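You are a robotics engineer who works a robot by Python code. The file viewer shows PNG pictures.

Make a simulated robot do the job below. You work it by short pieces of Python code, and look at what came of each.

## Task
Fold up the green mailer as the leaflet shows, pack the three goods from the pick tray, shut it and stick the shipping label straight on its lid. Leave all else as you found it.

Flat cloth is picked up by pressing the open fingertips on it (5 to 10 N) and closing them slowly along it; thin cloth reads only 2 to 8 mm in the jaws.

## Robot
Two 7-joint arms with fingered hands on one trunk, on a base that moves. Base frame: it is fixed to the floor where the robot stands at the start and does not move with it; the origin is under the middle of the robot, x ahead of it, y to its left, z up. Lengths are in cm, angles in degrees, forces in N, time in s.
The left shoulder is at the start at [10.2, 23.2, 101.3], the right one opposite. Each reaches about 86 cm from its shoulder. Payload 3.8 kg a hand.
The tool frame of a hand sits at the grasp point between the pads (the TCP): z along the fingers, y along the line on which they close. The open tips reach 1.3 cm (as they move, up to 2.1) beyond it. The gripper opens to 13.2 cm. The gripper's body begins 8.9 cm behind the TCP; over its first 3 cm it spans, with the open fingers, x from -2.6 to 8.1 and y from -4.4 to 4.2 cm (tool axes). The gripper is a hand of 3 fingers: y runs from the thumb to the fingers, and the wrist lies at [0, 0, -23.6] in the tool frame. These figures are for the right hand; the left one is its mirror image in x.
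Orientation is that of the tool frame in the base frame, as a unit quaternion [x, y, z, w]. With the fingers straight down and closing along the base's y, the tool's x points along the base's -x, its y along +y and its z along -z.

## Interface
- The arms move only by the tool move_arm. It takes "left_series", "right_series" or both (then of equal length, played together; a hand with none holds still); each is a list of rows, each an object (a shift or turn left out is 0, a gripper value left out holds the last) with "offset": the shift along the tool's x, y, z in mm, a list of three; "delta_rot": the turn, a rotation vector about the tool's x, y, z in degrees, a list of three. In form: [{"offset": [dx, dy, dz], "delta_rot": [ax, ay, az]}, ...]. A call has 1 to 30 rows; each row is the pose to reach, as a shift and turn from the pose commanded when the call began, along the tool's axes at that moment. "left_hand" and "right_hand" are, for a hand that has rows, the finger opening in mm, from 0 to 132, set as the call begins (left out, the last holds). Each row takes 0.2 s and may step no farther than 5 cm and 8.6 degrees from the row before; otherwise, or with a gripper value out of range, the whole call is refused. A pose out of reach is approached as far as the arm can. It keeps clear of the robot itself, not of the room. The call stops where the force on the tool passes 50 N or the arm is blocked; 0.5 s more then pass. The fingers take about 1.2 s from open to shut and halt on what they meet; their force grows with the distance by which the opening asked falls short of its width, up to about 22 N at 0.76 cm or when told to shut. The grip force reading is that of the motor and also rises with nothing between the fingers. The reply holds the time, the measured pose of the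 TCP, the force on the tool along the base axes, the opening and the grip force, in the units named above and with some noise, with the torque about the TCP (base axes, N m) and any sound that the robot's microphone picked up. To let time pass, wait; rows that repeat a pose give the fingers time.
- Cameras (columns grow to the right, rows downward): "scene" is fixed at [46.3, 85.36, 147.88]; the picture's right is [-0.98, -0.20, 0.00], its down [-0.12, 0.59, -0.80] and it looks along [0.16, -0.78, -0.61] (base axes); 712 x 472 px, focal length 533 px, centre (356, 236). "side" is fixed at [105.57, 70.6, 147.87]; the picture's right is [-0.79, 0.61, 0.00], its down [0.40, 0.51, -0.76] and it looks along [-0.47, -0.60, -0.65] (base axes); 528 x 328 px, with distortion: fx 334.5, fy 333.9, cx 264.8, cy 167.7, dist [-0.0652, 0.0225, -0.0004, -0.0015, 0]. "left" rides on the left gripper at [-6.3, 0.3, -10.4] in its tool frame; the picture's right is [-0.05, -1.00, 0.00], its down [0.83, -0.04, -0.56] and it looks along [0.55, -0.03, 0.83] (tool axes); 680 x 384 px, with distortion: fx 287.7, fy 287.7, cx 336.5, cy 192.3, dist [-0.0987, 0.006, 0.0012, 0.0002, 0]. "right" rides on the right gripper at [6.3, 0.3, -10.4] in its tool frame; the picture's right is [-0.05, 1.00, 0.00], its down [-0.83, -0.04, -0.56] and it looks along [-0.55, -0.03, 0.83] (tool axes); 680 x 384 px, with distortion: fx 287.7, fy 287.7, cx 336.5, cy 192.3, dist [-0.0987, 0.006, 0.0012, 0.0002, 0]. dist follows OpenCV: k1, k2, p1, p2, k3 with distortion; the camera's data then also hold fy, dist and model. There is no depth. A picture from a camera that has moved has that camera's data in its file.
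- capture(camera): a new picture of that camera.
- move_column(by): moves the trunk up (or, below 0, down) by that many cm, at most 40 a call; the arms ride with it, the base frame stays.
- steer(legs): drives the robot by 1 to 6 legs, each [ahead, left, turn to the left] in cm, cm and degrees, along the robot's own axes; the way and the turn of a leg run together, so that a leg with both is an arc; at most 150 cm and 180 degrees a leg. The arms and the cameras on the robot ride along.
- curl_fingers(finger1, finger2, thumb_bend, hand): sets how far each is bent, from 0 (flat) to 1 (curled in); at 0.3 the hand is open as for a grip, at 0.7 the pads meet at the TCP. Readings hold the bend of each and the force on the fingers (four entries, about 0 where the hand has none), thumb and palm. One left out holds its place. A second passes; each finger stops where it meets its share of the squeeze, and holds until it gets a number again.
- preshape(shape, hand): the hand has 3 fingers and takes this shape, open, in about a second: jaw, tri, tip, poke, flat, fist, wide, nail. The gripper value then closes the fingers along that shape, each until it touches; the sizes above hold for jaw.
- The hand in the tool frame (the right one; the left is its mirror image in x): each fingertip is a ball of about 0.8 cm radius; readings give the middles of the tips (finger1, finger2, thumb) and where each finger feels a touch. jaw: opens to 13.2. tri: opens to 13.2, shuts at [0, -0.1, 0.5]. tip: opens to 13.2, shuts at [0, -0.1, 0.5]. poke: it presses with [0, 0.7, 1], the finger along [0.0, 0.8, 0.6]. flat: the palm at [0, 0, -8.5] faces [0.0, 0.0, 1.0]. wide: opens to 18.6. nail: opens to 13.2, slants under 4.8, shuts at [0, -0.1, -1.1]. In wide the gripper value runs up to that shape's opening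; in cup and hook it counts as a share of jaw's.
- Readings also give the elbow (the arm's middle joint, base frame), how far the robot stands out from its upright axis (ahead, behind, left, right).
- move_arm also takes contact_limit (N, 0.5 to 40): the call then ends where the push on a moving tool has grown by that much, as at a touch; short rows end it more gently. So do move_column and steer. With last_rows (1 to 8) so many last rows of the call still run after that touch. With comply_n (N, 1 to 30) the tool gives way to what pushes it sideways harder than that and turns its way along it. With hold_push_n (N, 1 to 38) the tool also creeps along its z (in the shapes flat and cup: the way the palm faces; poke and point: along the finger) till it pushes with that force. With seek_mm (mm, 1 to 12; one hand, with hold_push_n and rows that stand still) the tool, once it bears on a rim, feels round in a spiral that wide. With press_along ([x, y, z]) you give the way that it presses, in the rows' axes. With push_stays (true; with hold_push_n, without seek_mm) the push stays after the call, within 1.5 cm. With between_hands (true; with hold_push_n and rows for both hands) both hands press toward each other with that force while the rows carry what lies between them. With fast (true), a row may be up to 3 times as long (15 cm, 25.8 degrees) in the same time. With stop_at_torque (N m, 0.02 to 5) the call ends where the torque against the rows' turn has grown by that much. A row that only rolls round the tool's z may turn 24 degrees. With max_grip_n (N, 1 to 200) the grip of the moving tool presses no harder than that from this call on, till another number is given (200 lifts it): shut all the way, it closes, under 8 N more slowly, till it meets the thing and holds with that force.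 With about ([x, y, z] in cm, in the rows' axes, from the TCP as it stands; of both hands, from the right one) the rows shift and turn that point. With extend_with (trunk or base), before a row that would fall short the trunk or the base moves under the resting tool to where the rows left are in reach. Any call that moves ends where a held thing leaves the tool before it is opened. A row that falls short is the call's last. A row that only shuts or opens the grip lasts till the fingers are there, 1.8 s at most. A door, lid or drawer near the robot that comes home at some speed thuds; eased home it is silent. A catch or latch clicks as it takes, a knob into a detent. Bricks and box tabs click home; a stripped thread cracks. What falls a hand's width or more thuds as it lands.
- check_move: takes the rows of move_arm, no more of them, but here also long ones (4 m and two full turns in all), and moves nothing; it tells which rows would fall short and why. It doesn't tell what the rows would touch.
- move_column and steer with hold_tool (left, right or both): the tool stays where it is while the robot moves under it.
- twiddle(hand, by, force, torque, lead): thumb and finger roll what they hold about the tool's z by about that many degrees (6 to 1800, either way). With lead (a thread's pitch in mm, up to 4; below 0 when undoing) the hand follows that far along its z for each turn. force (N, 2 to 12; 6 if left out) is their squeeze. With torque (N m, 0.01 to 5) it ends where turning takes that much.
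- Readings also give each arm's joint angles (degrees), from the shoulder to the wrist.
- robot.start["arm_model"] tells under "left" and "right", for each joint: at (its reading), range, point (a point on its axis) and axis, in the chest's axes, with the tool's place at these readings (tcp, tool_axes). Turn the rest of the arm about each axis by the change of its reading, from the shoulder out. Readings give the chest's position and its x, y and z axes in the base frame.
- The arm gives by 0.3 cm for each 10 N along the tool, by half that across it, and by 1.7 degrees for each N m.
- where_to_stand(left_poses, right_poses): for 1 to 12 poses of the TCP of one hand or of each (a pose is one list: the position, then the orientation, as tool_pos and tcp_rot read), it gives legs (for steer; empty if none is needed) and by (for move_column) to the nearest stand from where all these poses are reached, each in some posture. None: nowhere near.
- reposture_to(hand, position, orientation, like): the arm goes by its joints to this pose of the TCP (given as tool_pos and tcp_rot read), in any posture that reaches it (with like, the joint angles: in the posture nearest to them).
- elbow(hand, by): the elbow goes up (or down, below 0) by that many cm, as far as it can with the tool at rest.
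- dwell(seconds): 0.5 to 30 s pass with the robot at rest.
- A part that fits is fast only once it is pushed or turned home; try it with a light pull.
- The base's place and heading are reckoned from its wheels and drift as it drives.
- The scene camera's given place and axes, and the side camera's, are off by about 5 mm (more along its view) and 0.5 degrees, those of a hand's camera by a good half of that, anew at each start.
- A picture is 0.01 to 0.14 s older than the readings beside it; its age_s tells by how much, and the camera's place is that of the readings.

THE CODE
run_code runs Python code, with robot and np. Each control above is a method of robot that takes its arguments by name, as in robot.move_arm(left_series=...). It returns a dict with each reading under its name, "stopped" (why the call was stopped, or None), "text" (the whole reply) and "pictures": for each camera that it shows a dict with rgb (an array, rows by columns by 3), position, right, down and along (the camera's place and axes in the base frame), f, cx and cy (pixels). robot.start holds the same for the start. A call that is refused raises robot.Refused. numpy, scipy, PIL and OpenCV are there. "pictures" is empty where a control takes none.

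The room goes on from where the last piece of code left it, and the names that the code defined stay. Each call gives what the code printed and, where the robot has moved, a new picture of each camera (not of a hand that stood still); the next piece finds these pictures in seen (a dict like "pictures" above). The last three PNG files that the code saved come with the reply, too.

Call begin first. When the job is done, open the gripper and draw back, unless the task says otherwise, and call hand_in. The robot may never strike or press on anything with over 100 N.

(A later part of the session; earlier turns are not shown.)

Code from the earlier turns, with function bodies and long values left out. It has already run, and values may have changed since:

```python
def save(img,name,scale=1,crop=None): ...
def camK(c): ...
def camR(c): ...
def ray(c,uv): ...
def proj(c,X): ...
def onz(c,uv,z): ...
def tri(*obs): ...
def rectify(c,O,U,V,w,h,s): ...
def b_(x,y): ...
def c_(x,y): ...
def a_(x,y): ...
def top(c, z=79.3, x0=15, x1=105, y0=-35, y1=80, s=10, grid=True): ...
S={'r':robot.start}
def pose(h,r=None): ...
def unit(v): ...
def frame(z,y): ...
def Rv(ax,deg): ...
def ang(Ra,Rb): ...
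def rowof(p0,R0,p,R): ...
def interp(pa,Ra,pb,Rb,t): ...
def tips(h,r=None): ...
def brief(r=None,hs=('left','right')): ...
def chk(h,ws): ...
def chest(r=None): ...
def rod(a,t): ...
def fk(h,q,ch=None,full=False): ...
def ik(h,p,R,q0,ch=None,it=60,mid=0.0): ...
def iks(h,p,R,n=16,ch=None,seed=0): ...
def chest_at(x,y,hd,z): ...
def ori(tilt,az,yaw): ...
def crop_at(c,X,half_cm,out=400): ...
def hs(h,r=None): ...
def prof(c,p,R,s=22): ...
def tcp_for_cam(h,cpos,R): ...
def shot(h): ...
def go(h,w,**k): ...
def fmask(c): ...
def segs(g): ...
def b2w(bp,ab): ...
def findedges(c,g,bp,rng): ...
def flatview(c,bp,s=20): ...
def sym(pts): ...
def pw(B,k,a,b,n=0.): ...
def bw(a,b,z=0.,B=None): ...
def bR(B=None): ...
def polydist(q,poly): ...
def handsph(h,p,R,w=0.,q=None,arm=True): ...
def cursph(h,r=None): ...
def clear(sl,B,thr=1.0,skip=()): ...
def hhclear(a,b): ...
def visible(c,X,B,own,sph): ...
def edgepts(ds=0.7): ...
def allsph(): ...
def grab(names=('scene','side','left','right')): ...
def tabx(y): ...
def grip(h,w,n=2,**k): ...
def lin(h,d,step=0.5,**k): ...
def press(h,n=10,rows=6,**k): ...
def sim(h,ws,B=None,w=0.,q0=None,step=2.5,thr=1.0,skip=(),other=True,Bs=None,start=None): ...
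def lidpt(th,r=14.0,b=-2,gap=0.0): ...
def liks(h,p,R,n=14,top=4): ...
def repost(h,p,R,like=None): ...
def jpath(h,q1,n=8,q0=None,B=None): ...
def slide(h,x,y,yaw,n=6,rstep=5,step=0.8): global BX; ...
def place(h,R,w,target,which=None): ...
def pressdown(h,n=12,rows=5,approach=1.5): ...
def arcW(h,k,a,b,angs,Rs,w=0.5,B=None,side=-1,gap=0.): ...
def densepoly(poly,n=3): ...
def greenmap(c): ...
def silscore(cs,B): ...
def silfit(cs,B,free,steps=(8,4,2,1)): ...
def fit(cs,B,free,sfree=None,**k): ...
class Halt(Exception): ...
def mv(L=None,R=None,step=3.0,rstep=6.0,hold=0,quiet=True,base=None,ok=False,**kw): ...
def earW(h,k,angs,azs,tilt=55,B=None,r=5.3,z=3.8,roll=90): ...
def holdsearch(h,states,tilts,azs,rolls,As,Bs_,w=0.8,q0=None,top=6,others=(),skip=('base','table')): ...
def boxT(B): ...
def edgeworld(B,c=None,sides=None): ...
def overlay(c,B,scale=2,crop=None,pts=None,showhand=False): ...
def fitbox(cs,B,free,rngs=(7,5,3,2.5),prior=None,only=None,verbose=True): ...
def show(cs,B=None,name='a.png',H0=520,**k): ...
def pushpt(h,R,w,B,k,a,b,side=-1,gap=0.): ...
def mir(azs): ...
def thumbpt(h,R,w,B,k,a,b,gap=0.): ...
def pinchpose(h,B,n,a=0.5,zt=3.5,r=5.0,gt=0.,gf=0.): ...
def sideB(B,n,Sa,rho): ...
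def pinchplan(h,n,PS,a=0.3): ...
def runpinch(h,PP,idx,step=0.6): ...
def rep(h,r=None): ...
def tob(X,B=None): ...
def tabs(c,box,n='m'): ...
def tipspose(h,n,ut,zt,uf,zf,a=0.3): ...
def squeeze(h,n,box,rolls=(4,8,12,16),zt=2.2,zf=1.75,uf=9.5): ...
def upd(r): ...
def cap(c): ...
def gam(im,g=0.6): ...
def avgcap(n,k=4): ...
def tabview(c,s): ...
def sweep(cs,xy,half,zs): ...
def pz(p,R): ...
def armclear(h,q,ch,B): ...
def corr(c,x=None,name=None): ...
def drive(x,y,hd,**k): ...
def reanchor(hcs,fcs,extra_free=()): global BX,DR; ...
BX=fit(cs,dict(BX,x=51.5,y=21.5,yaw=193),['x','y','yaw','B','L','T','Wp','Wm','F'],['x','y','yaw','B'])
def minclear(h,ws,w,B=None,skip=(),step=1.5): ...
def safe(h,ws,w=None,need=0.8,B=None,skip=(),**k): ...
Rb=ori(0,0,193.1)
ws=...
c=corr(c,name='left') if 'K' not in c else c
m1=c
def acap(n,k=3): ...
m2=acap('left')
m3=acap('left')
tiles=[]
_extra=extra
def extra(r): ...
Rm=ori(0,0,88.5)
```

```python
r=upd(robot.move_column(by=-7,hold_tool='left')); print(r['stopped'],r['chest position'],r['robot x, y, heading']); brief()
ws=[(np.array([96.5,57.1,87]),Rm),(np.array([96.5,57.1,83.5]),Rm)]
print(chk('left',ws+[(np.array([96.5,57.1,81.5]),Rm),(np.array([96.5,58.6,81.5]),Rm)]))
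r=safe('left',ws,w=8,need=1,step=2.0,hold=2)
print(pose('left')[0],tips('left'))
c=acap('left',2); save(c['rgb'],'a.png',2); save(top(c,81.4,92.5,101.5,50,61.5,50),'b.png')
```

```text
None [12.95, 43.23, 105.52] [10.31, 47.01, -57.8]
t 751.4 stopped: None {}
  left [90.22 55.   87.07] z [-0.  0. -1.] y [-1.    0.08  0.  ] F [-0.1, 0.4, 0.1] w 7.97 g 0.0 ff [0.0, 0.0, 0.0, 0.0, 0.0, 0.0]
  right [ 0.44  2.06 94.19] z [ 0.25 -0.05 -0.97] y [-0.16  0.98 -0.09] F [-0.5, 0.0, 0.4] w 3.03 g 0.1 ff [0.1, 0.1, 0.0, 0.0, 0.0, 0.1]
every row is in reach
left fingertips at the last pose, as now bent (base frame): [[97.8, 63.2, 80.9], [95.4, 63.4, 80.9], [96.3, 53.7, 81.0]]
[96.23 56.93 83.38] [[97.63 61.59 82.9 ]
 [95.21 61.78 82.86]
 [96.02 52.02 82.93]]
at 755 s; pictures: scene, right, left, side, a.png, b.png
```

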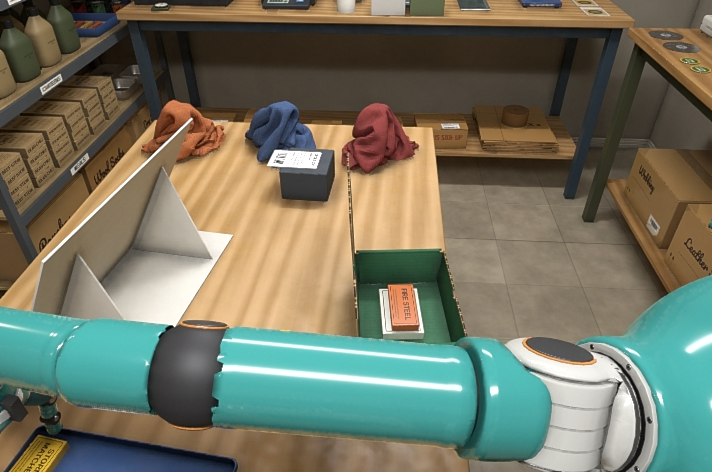

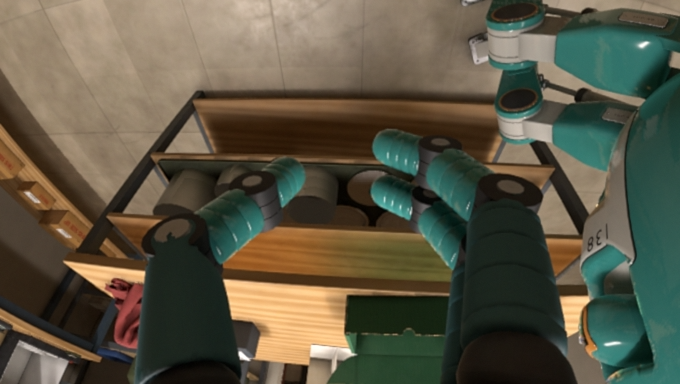

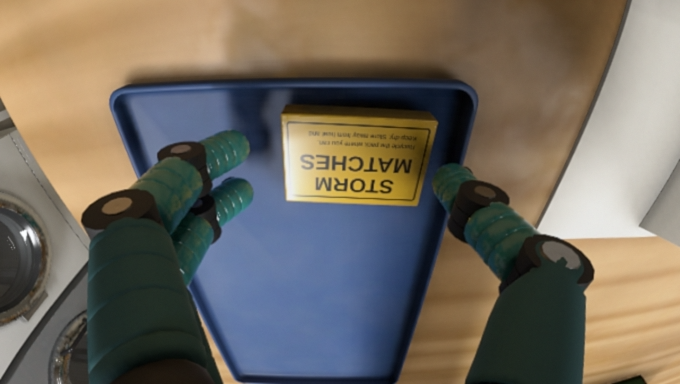

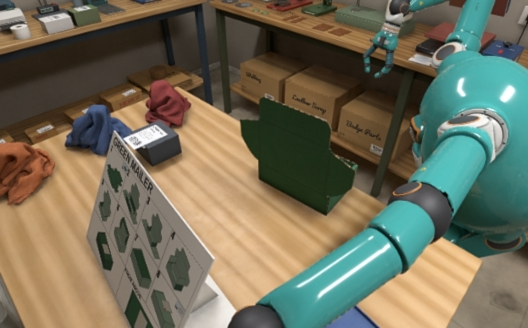

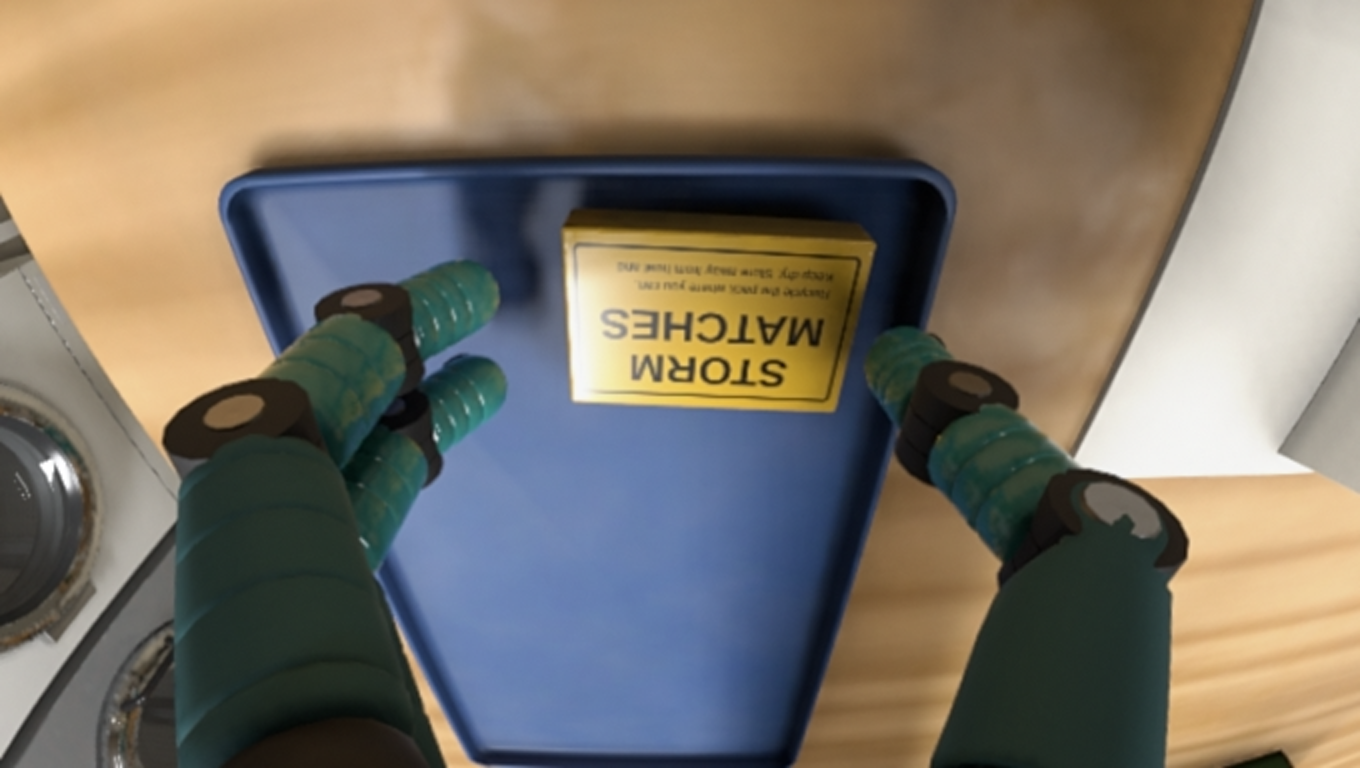

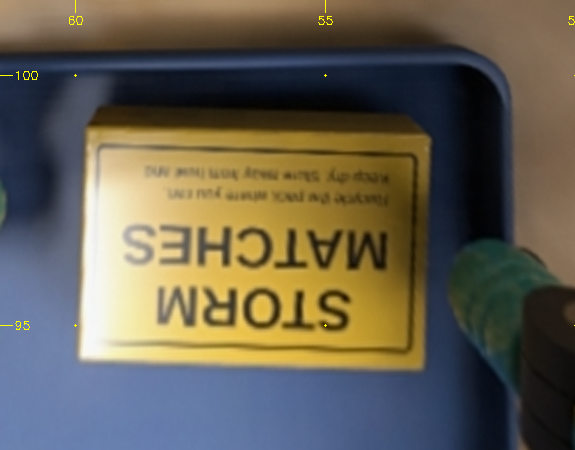

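```python
p,R=pose('left')
r=go('left',[(np.array([96.55,57.0,82.9]),Rm),(np.array([96.55,57.0,81.85]),Rm)],step=0.15,contact_limit=2)
print(pose('left')[0],tips('left').tolist(),S['r']['left_finger forces'],S['r']['left_force'])
p,R=pose('left')
r=go('left',[(p+[0,1.0,0.03],Rm)],step=0.2,contact_limit=4)
print(pose('left')[0],tips('left').tolist(),S['r']['left_finger forces'],S['r']['left_force'])
c=acap('left',2); save(top(c,81.4,92.5,101.5,50,63.5,50),'b.png')
```

```text
[96.78 57.02 81.84] [[98.183196811946, 61.680052047820816, 81.37798959043585], [95.76816820863918, 61.87257747687042, 81.32348450462592], [96.57552188787824, 52.11396717168183, 81.37920656566364]] [0.0, 0.0, 0.0, 0.0, 0.0, 0.0] [0.6, 0.1, 0.1]
[96.71 58.02 81.89] [[98.06275814039525, 62.69194970528095, 81.39864334244905], [95.64556460571639, 62.86017016213298, 81.36290409507002], [96.55090376510466, 53.11039067897871, 81.44985831487693]] [0.0, 0.0, 0.0, 0.0, 0.1, 0.0] [-0.6, -0.2, -0.6]
at 760 s; pictures: scene, left, side, b.png
```

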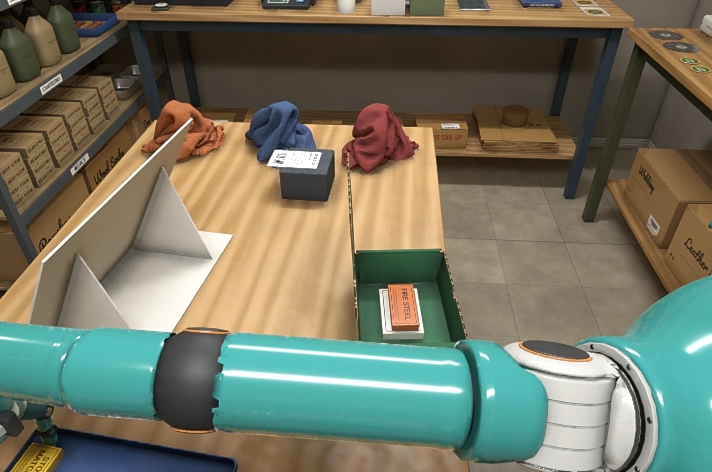

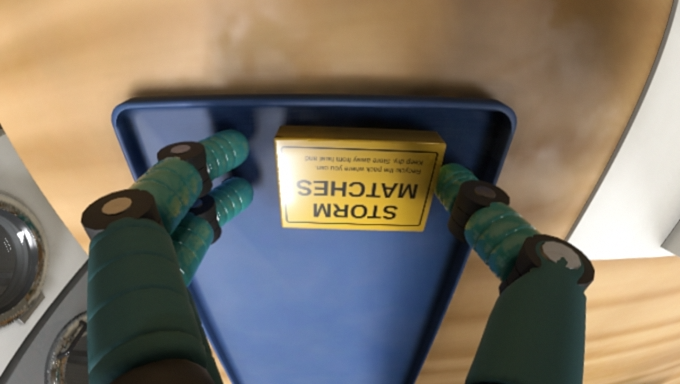

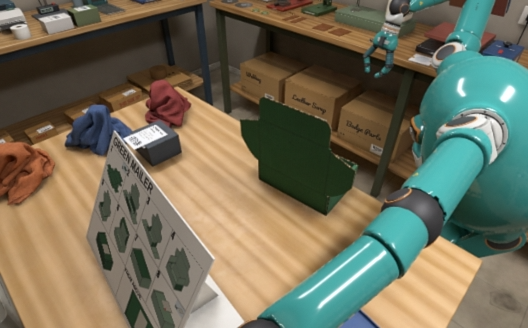

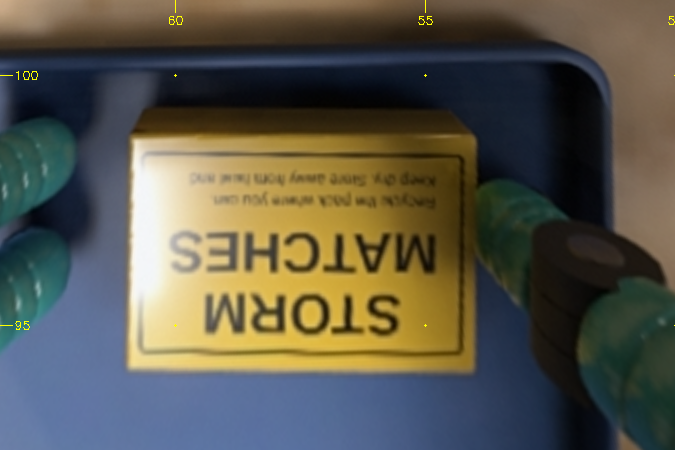

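```python
p,R=pose('left')
r=go('left',[(np.array([96.55,p[1]-0.05,p[2]-0.6]),Rm)],step=0.1,contact_limit=2)
print(pose('left')[0],tips('left')[:,2],S['r']['left_finger forces'],S['r']['left_force'])
p,R=pose('left'); r=go('left',[(p+[0,0,0.1],Rm)])
r=grip('left',0,n=6,max_grip_n=12)
brief(); print(tips('left'))
p,R=pose('left'); PZ3=p[2]
r=go('left',[(p+[0,0,1.5],Rm),(p+[-1,0,6],Rm)],step=0.7)
brief()
```

```text
note: {'stopped in row 3 (left hand)': "the force on the tool changed by as much as was asked; the commanded pose now lies on the row's line, as far along as the tool got"}
t 760.6 stopped: stopped in row 3 (left hand): the force on the tool changed by as much as was asked; the commanded pose now lies on the row's line, as far along as the tool got {}
  left [96.71 58.   81.87] z [-0. -0. -1.] y [ 0.02  1.   -0.  ] F [-0.8, 0.1, 0.3] w 8.0 g 0.1 ff [0.3, 0.0, 0.0, 0.1, 0.0, 0.0]
[96.71 58.   81.87] [81.34 81.34 81.43] [0.3, 0.0, 0.0, 0.1, 0.0, 0.0] [-0.8, 0.1, 0.3]
t 763.0 stopped: None {}
  left [96.72 58.19 81.87] z [-0.01  0.01 -1.  ] y [0.03 1.   0.01] F [-0.3, 0.4, -0.3] w 6.21 g 12.0 ff [5.9, 5.4, 0.0, 0.0, 11.4, 0.1]
  right [ 0.45  2.07 94.15] z [ 0.25 -0.05 -0.97] y [-0.16  0.98 -0.09] F [0.1, 0.1, 0.8] w 3.03 g 0.0 ff [0.1, 0.0, 0.1, 0.0, 0.0, 0.0]
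[[98.04 62.   81.33]
 [95.65 62.11 81.39]
 [96.63 54.   81.5 ]]
t 765.5 stopped: None {}
  left [95.76 58.17 87.89] z [ 0.  0. -1.] y [0.03 1.   0.  ] F [-1.3, 0.0, 0.1] w 6.21 g 11.8 ff [5.9, 5.4, 0.1, 0.0, 11.3, 0.0]
  right [ 0.45  2.07 94.15] z [ 0.25 -0.05 -0.97] y [-0.16  0.98 -0.09] F [0.2, 0.3, -0.7] w 3.03 g 0.0 ff [0.1, 0.1, 0.0, 0.0, 0.0, 0.1]
at 765 s; pictures: scene, left, side
```

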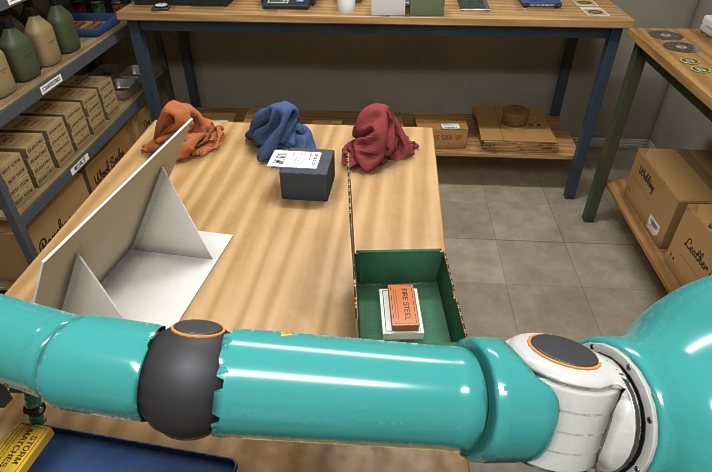

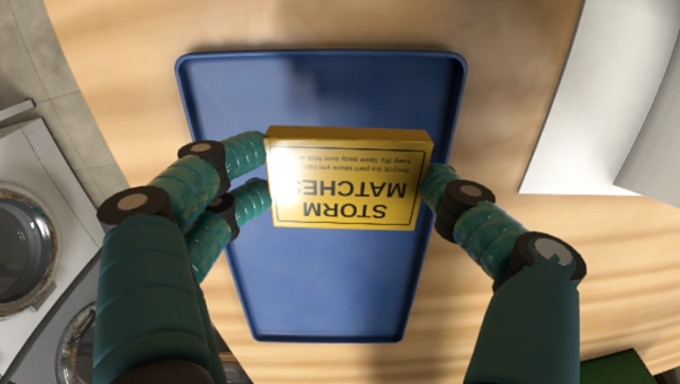

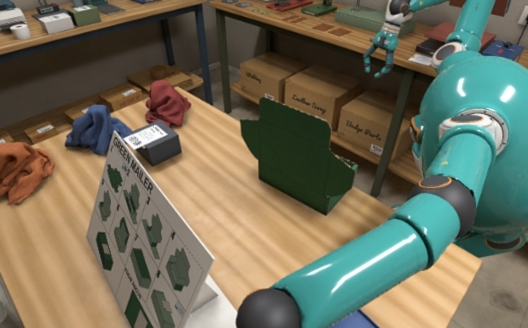

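```python
ws=[(np.array([92,58,94]),ori(0,0,100)),(np.array([75,55,99]),ori(0,0,120))]
sim('left',ws,w=6.2)
r=safe('left',ws,need=3,step=2.0)
r=upd(robot.move_column(by=7)); print(r['stopped'],r['chest position'])
x,y,hd=S['r']['robot x, y, heading']
r=drive(x,y,-20); brief()
if not r['stopped']:
    r=drive(2.4,14.4,7); brief()
cs=grab(['scene','side','left','right']); show(cs,BX,'a.png')
```

```text
0 [92 58 94] err 0.0 margin 21 [105 115 -86  53 -71  94 -60] {} 
1 [75 55 99] err 0.0 margin 4 [ 92 142 -68 103 -61  91 -14] {} 
None [11.74, 45.03, 112.86]
base [10.2, 47.09, -20.3] None {'left_touch': [[-1.17, 3.2, 0.48], [1.12, 3.22, 0.52], [-0.01, -3.57, 0.41]]}
t 772.2 stopped: None {}
  left [ 56.65  92.82 105.99] z [ 0.01 -0.01 -1.  ] y [-0.93  0.38 -0.01] F [-0.1, 0.1, 0.2] w 6.2 g 12.3 ff [5.9, 5.4, 0.0, 0.1, 11.3, 0.1]
  right [ 30.13   5.23 100.83] z [ 0.23  0.12 -0.97] y [-0.72  0.68 -0.09] F [0.2, 0.4, 0.4] w 3.03 g 0.0 ff [0.0, 0.0, 0.0, 0.1, 0.0, 0.0]
base [2.96, 14.2, 6.5] None {'left_touch': [[-1.19, 3.12, 0.51], [1.1, 3.2, 0.5], [0.06, -3.58, 0.41]]}
t 777.2 stopped: None {}
  left [ 23.14  75.73 106.  ] z [ 0.01 -0.   -1.  ] y [-1.   -0.08 -0.01] F [-0.8, 0.5, -0.1] w 6.2 g 11.9 ff [5.9, 5.4, 0.0, 0.0, 11.2, 0.0]
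  right [ 39.14 -14.2  100.94] z [ 0.15  0.21 -0.97] y [-0.96  0.28 -0.09] F [-0.1, 0.1, 0.2] w 3.03 g 0.1 ff [0.0, 0.1, 0.0, 0.0, 0.1, 0.0]
at 777 s; pictures: scene, right, left, side, a.png
```

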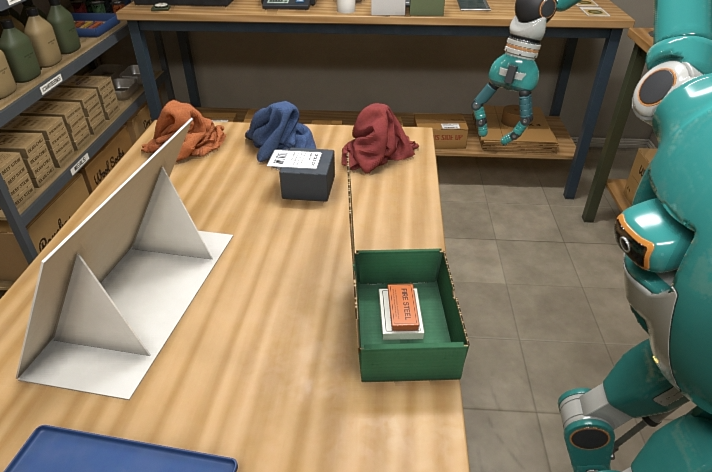

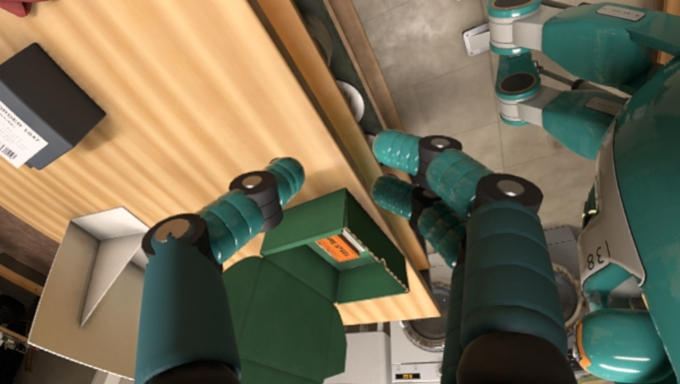

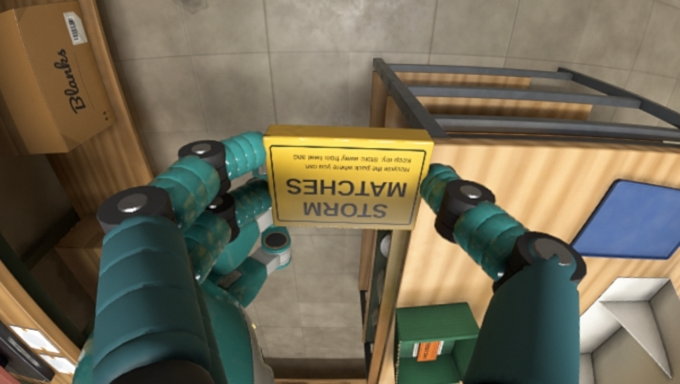

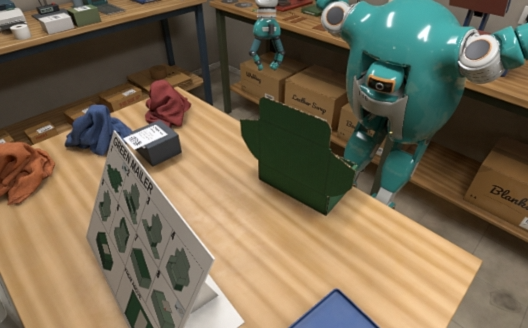

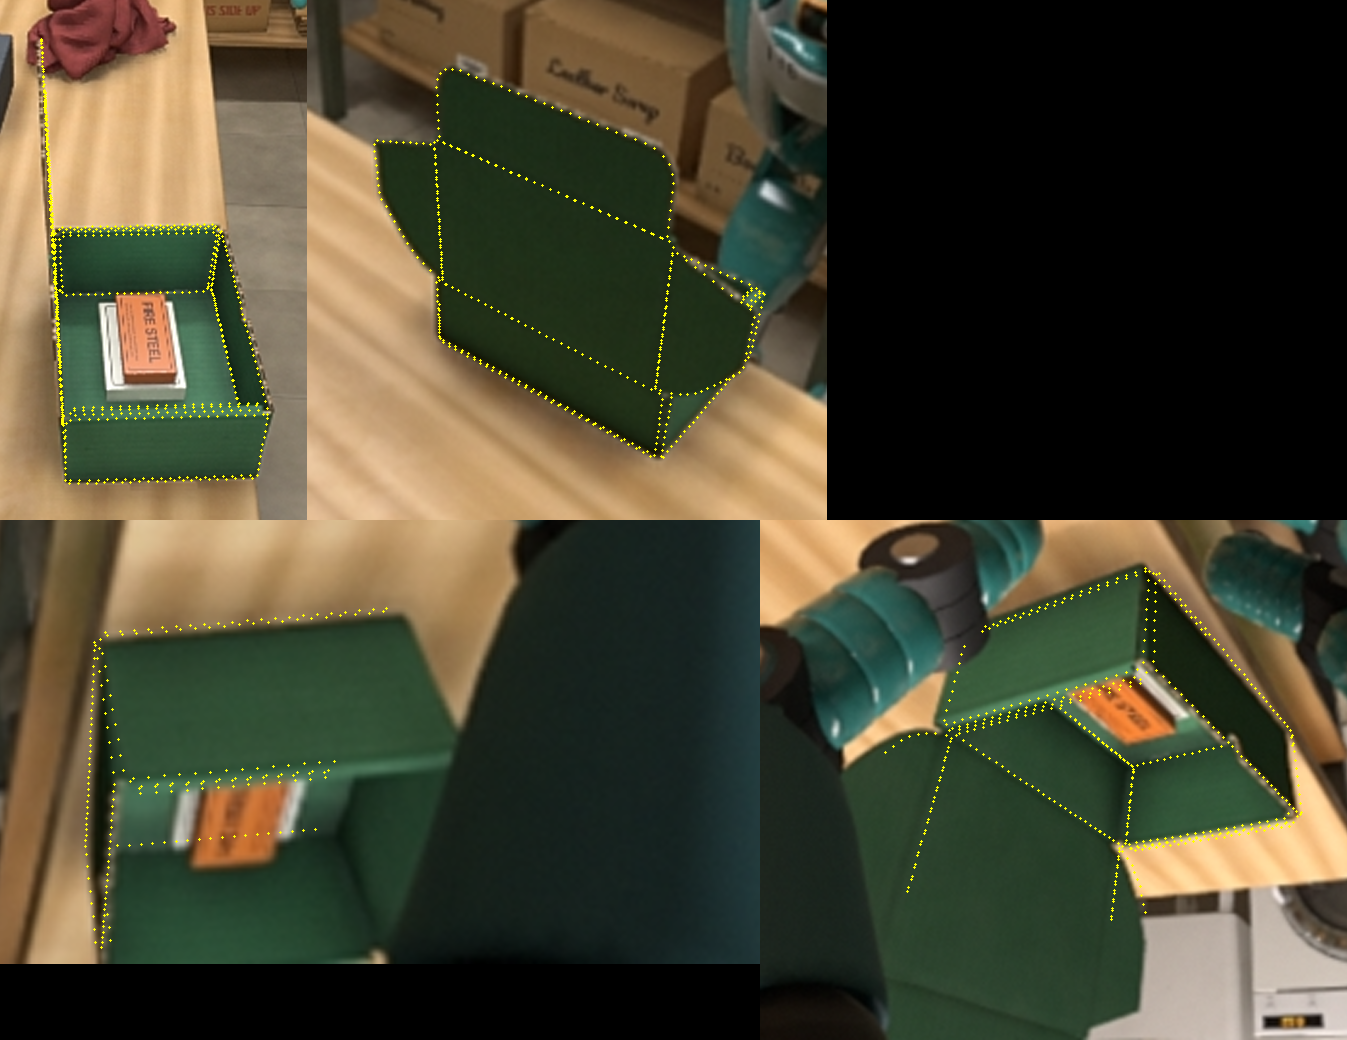

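```python
ws=[(np.array([36,58,104]),ori(0,0,188)),(bw(5,-14,19),Rb),(bw(2.0,-6,14),Rb)]
sim('left',ws+[(bw(0,-5.8,10),Rb),(bw(0,-5.8,1.8),Rb)],w=6.2,thr=3)
r=safe('left',ws,need=2,step=2.0,hold=2)
r=safe('right',[(bw(3,26,18),ori(10,100,190))],need=3,hold=2)
cs=grab(['scene','side','left','right'])
reanchor(cs[2:],cs[:2]); print({k:round(BX[k],2) for k in ('x','y','yaw')})
cs=grab(['scene','side','left','right']); show(cs,BX,'a.png')
```

```text
0 [ 36  58 104] err 0.0 margin 8 [ 61 106 -23 114 -69  99  37] {} 
1 [43.7 33.7 99.1] err 0.0 margin 11 [110  66 -70 116 -76  92  81] {} 
2 [48.4 26.6 94.1] err 0.0 margin 24 [113  51 -81 103 -80  84  82] {} 
3 [50.4 26.8 90.1] err 0.0 margin 32 [111  49 -85  98 -83  80  79] {'L': ('thprox', 1.5)} 
4 [50.4 26.8 81.9] err 0.0 margin 36 [105  45 -90  96 -89  73  80] {'F': ('f2prox', 1.4), 'L': ('thprox', 1.3), 'Rm': ('f1prox', 2.8), 'Im': ('f1prox', 2.6), 'B': ('thprox', 1.2), 'base': ('f1tip', 0.4), 'table': ('f1tip', 0.6)} 
{'x': 51.7, 'y': 21.1, 'yaw': 192.9} [('scene', 253, 0.41), ('side', 277, 0.46)]
{'x': 51.9, 'y': 20.5, 'yaw': 193.1} [('left', 394, 0.54), ('right', 397, 0.44)]
drift step 0.22 -0.65 0.19
{'x': 51.92, 'y': 20.47, 'yaw': 193.14}
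at 787 s; pictures: scene, right, left, side, a.png
```

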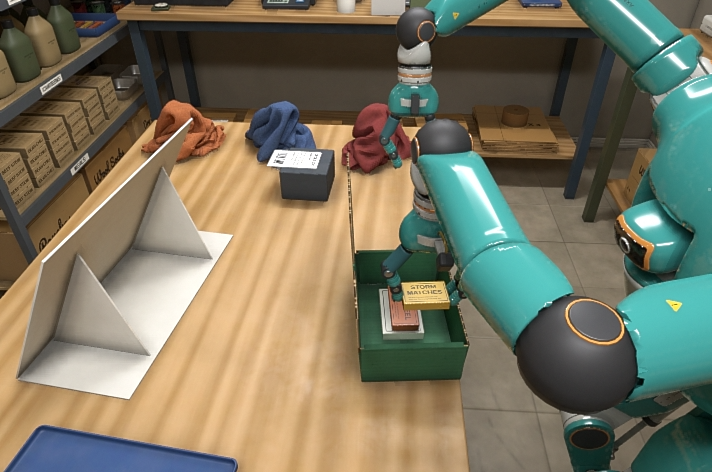

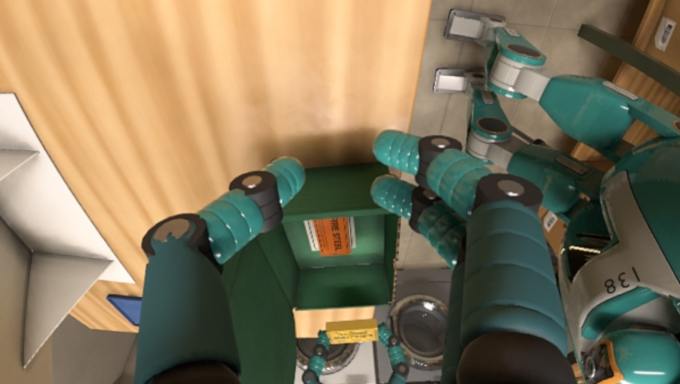

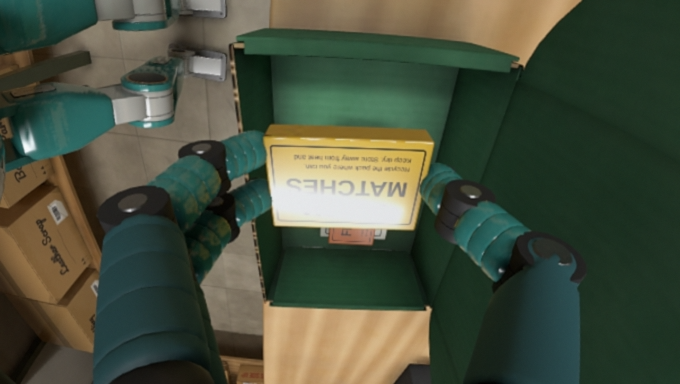

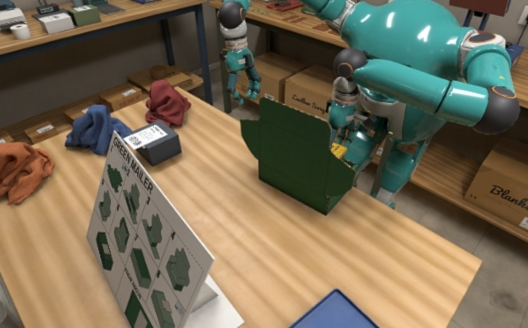

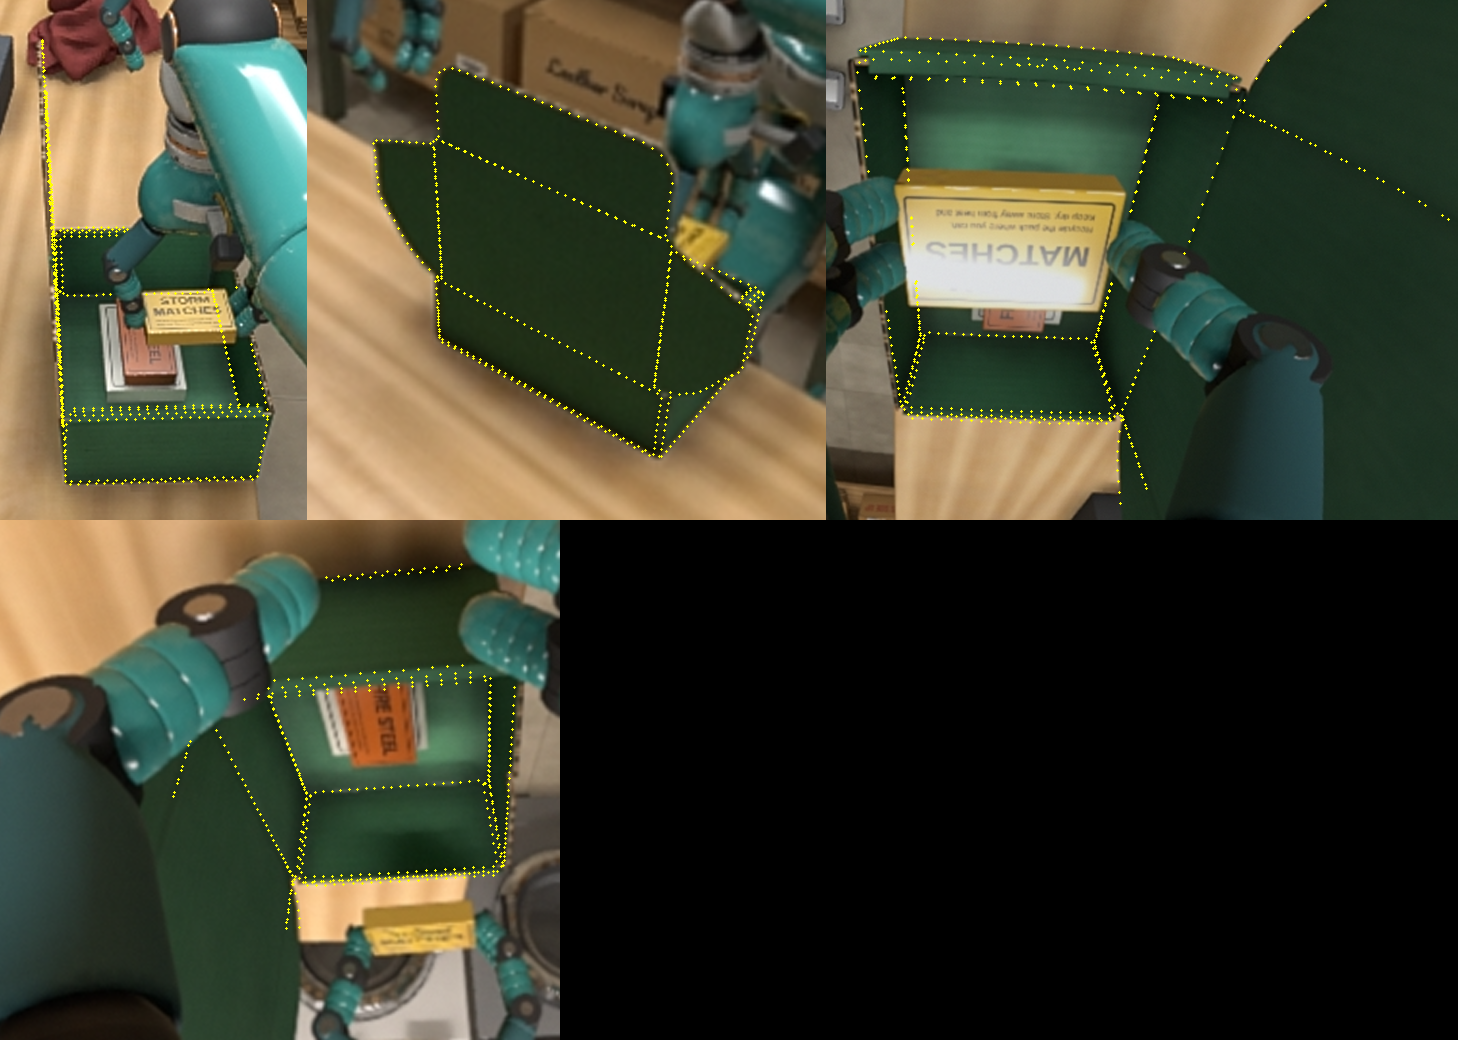

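```python
sc=cs[0]
print('bird near edge',[np.round(tob(onz(sc,uv,81.7)),2) for uv in [(383,333),(425,332)]])
r=safe('left',[(bw(0,-6,10),Rb),(bw(0,-6,4.2),Rb)],need=0.7,step=1.0,contact_limit=3)
print(np.round(tob(pose('left')[0]),2))
cs=grab(['scene','left','right']); show(cs,BX,'a.png')
```

```text
bird near edge [array([-3.74, -3.05,  1.57]), array([ 3.32, -3.06,  1.57])]
[ 0.   -5.88  4.19]
at 791 s; pictures: scene, left, side, a.png
```

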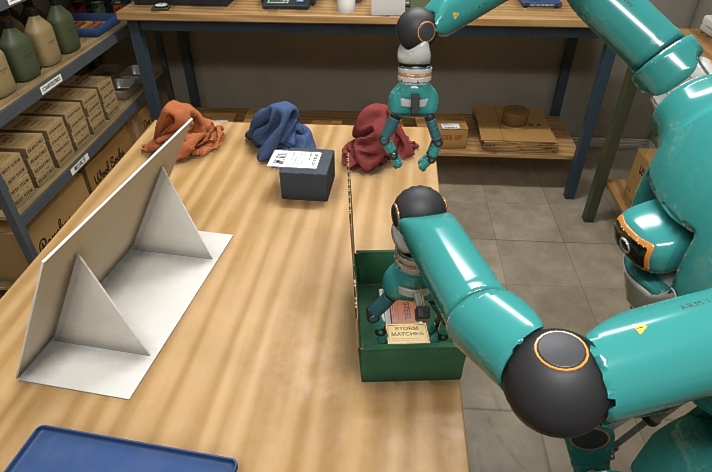

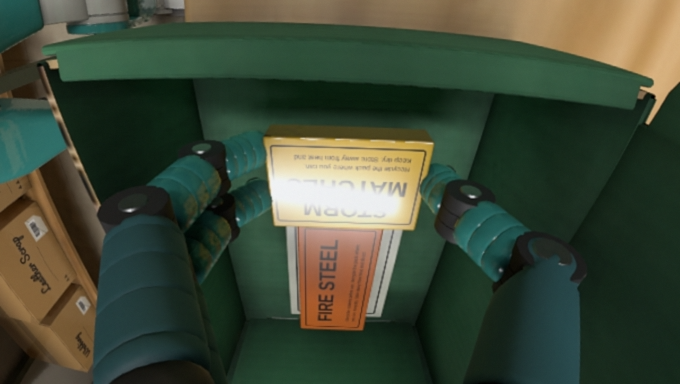

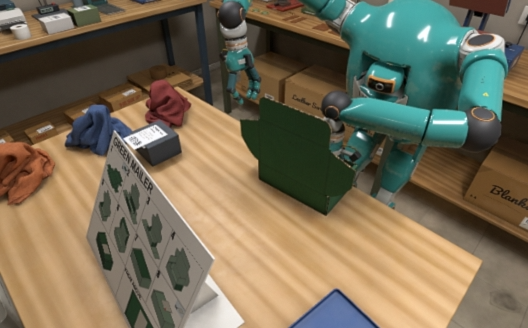

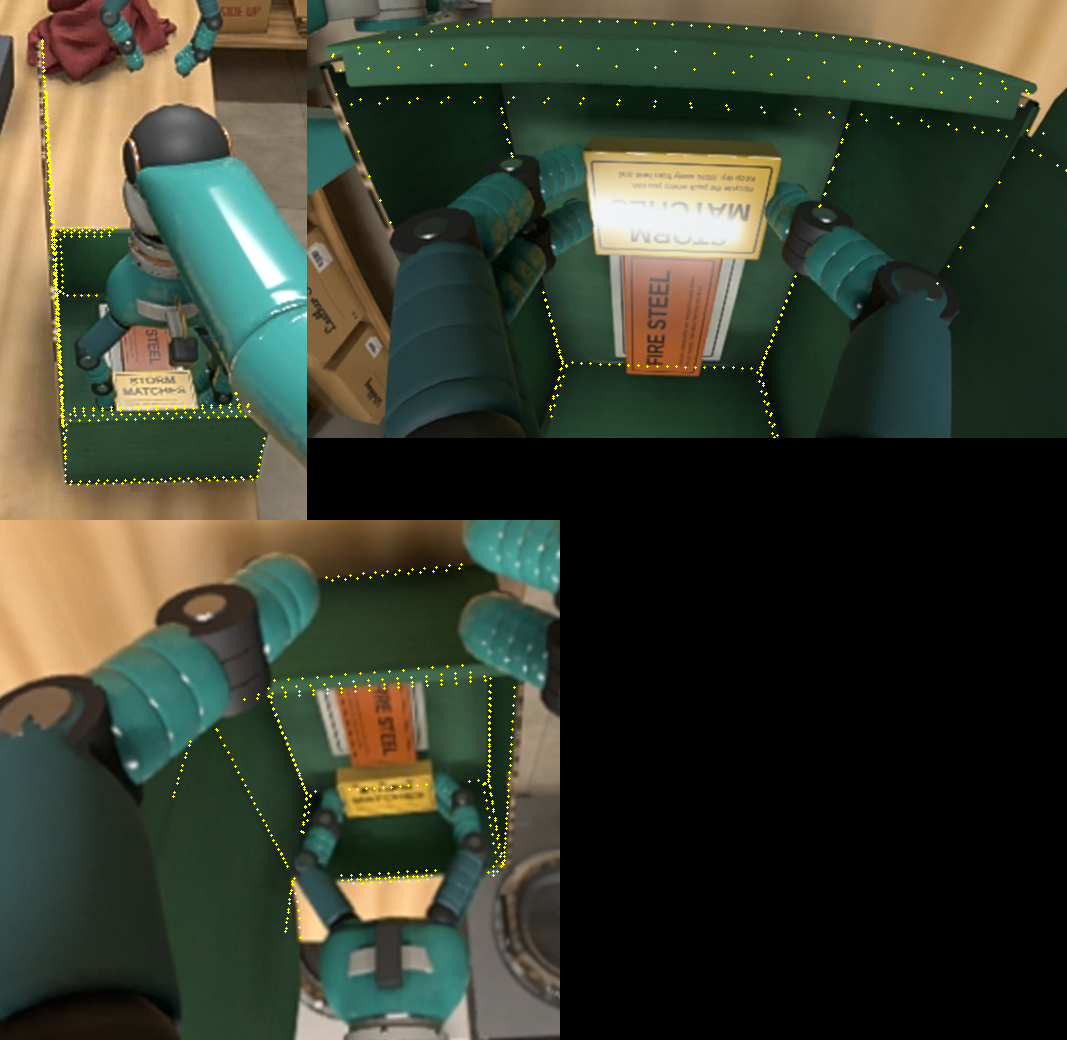

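```python
r=go('left',[(bw(0,-6.1,2.4),Rb)],step=0.4,contact_limit=2.5)
if not r['stopped']: r=go('left',[(bw(0,-6.1,1.3),Rb)],step=0.15,contact_limit=2)
print(np.round(tob(pose('left')[0]),2), tips('left')[:,2], S['r']['left_finger forces'])
if tob(pose('left')[0])[2]<1.85:
    r=grip('left',73,n=4); brief()
    p,R=pose('left'); r=go('left',[(p+[0,0,2.5],Rb)],step=0.5,contact_limit=4)
    r=go('left',[(bw(-0.1,-6,9.5),Rb)],step=1.0)
    r=safe('left',[(bw(2,-5,14),Rb)],w=6.0,step=1.5)
cs=grab(['scene','left','right']); show(cs,BX,'a.png')
```

```text
note: {'stopped in row 7 (left hand)': "the force on the tool changed by as much as was asked; the commanded pose now lies on the row's line, as far along as the tool got"}
t 794.9 stopped: stopped in row 7 (left hand): the force on the tool changed by as much as was asked; the commanded pose now lies on the row's line, as far along as the tool got {}
  left [50.52 26.5  81.77] z [ 0. -0. -1.] y [-0.97 -0.23  0.  ] F [0.0, 0.2, 1.2] w 6.23 g 12.1 ff [6.0, 5.7, 0.0, 0.0, 12.1, 0.1]
[-0.01 -6.19  1.64] [81.3  81.26 81.43] [6.0, 5.7, 0.0, 0.0, 12.1, 0.1]
t 796.5 stopped: None {}
  left [50.52 26.51 81.76] z [ 0. -0. -1.] y [-0.97 -0.23  0.  ] F [-0.5, 0.1, -0.3] w 7.31 g 0.1 ff [0.2, 0.1, 0.1, 0.0, 0.0, 0.0]
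  right [54.6  -4.86 98.12] z [-0.03  0.18 -0.98] y [-0.99 -0.17  0.  ] F [-0.2, -0.2, 0.3] w 3.03 g 0.1 ff [0.0, 0.1, 0.0, 0.1, 0.0, 0.0]
at 801 s; pictures: scene, left, side, a.png
```

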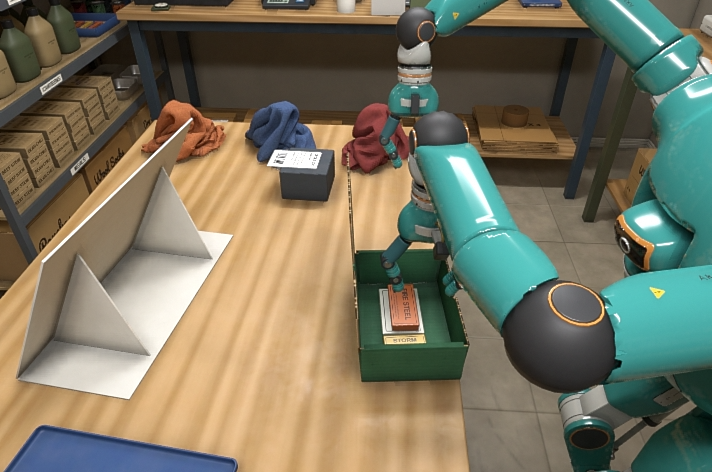

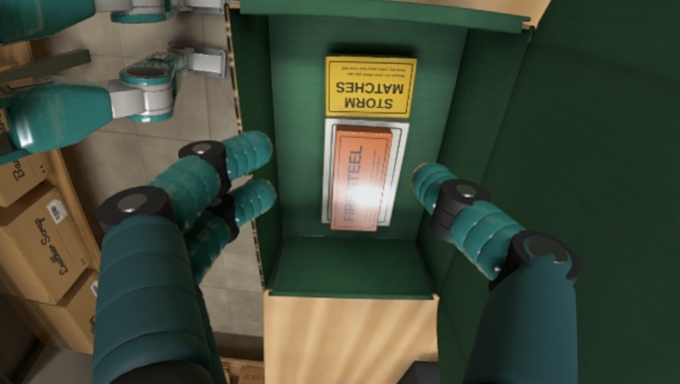

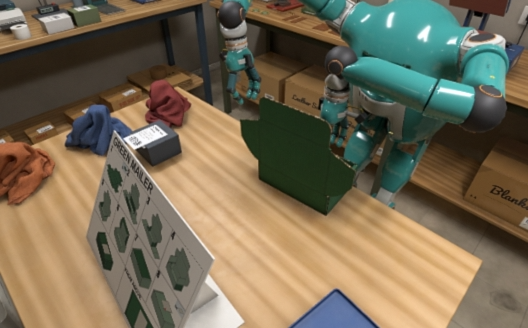

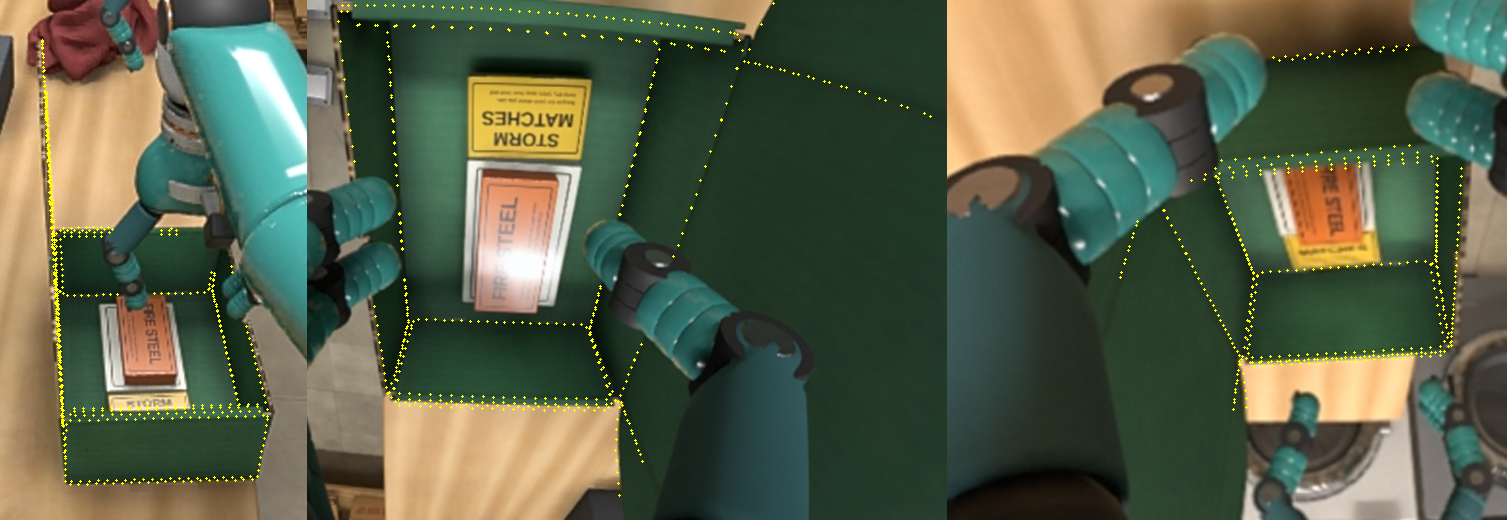

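```python
cs=grab(['scene','side','left','right'])
BX=fitbox(cs,BX,['x','y','yaw','F','B','L'],rngs=(4,3,2.5))
Rh=ori(0,0,BX['yaw'])
P=pw(BX,'F',7.67+5.6,-3.6,0); print(np.round(tob(P),2))
ws=[(P+[0,0,6],Rh),(P+[0,0,0.3],Rh)]
sim('left',ws,w=2.0,thr=2)
r=safe('left',ws[:1],w=2.0,need=0.5,hold=3)
r=go('left',ws[1:],step=0.6,contact_limit=2.5)
print(np.round([tob(t) for t in tips('left')],2))
r=grip('left',0,n=5,max_grip_n=18); brief()
```

```text
{'x': 51.9, 'y': 20.5, 'yaw': 193.3, 'F': 87.9, 'B': 87.2, 'L': 0.2} [('scene', 291, 0.2), ('side', 275, 0.33), ('left', 340, 0.66), ('right', 407, 0.48)]
[ 7.99 -3.6   5.71]
0 [43.3 22.2 91.8] err 0.0 margin 21 [107  46 -75 111 -86  88  95] {} 
1 [43.3 22.2 86.1] err 0.0 margin 30 [106  44 -83 111 -90  80  96] {'F': ('f2tip', 0.9)} 
[[ 9.79 -4.56  5.34]
 [ 9.78 -2.27  5.33]
 [ 6.1  -3.27  5.48]]
t 807.1 stopped: None {}
  left [43.39 22.01 85.98] z [ 0.  0. -1.] y [-0.97 -0.23 -0.  ] F [-0.5, 0.6, 0.2] w 0.04 g 18.2 ff [7.9, 8.3, 0.0, 0.0, 15.8, 0.1]
  right [54.61 -4.86 98.12] z [-0.03  0.18 -0.98] y [-0.99 -0.17  0.  ] F [0.2, 0.4, 0.0] w 3.03 g 0.1 ff [0.1, 0.0, 0.1, 0.0, 0.0, 0.1]
at 807 s; pictures: scene, left, side
```

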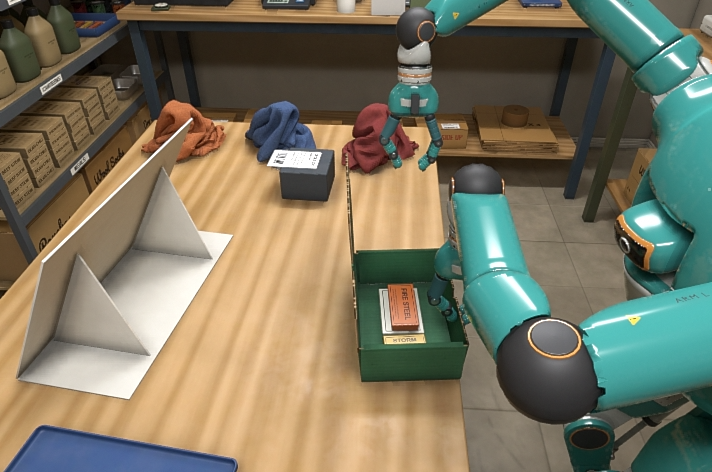

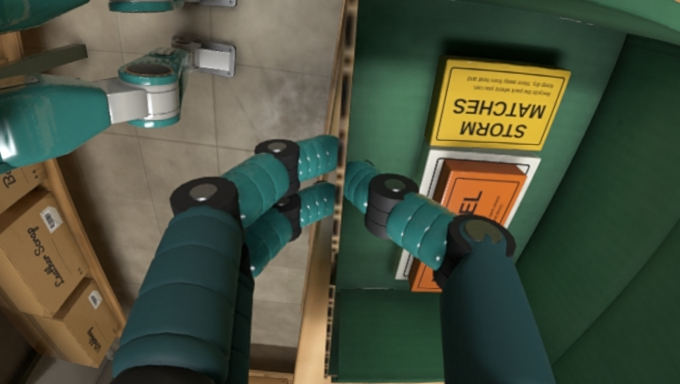

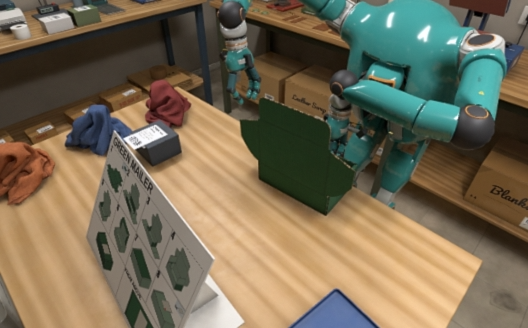

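```python
p,R=pose('left'); loc=tob(p)
B2=dict(BX,x=55.4,y=19.6,yaw=187.0)
tgt=(bw(*loc,B=B2)+[0,0,0.1],Rv([0,0,1],B2['yaw']-BX['yaw'])@R)
r=go('left',[tgt],step=0.35,rstep=1,contact_limit=8); brief()
BX=B2
cs=grab(['scene','side','left','right'])
BX=fitbox(cs,BX,['x','y','yaw','F','B','L'],rngs=(7,5,3,2.5)); show(cs,BX,'a.png')
```

```text
t 809.7 stopped: None {}
  left [47.11 22.1  86.1 ] z [-0.01 -0.   -1.  ] y [-0.99 -0.13  0.01] F [-0.3, 0.9, -0.4] w 0.01 g 18.1 ff [8.7, 7.8, 0.0, 0.0, 16.0, 0.1]
  right [54.61 -4.86 98.11] z [-0.03  0.18 -0.98] y [-0.99 -0.17  0.  ] F [-0.6, 0.2, 0.3] w 3.03 g 0.1 ff [0.0, 0.0, 0.1, 0.0, 0.0, 0.0]
{'x': 55.5, 'y': 19.9, 'yaw': 189.2, 'F': 88.2, 'B': 87.1, 'L': -1.1} [('scene', 476, 0.43), ('side', 298, 0.45), ('left', 146, 0.29), ('right', 353, 0.45)]
at 810 s; pictures: scene, left, side, a.png
```

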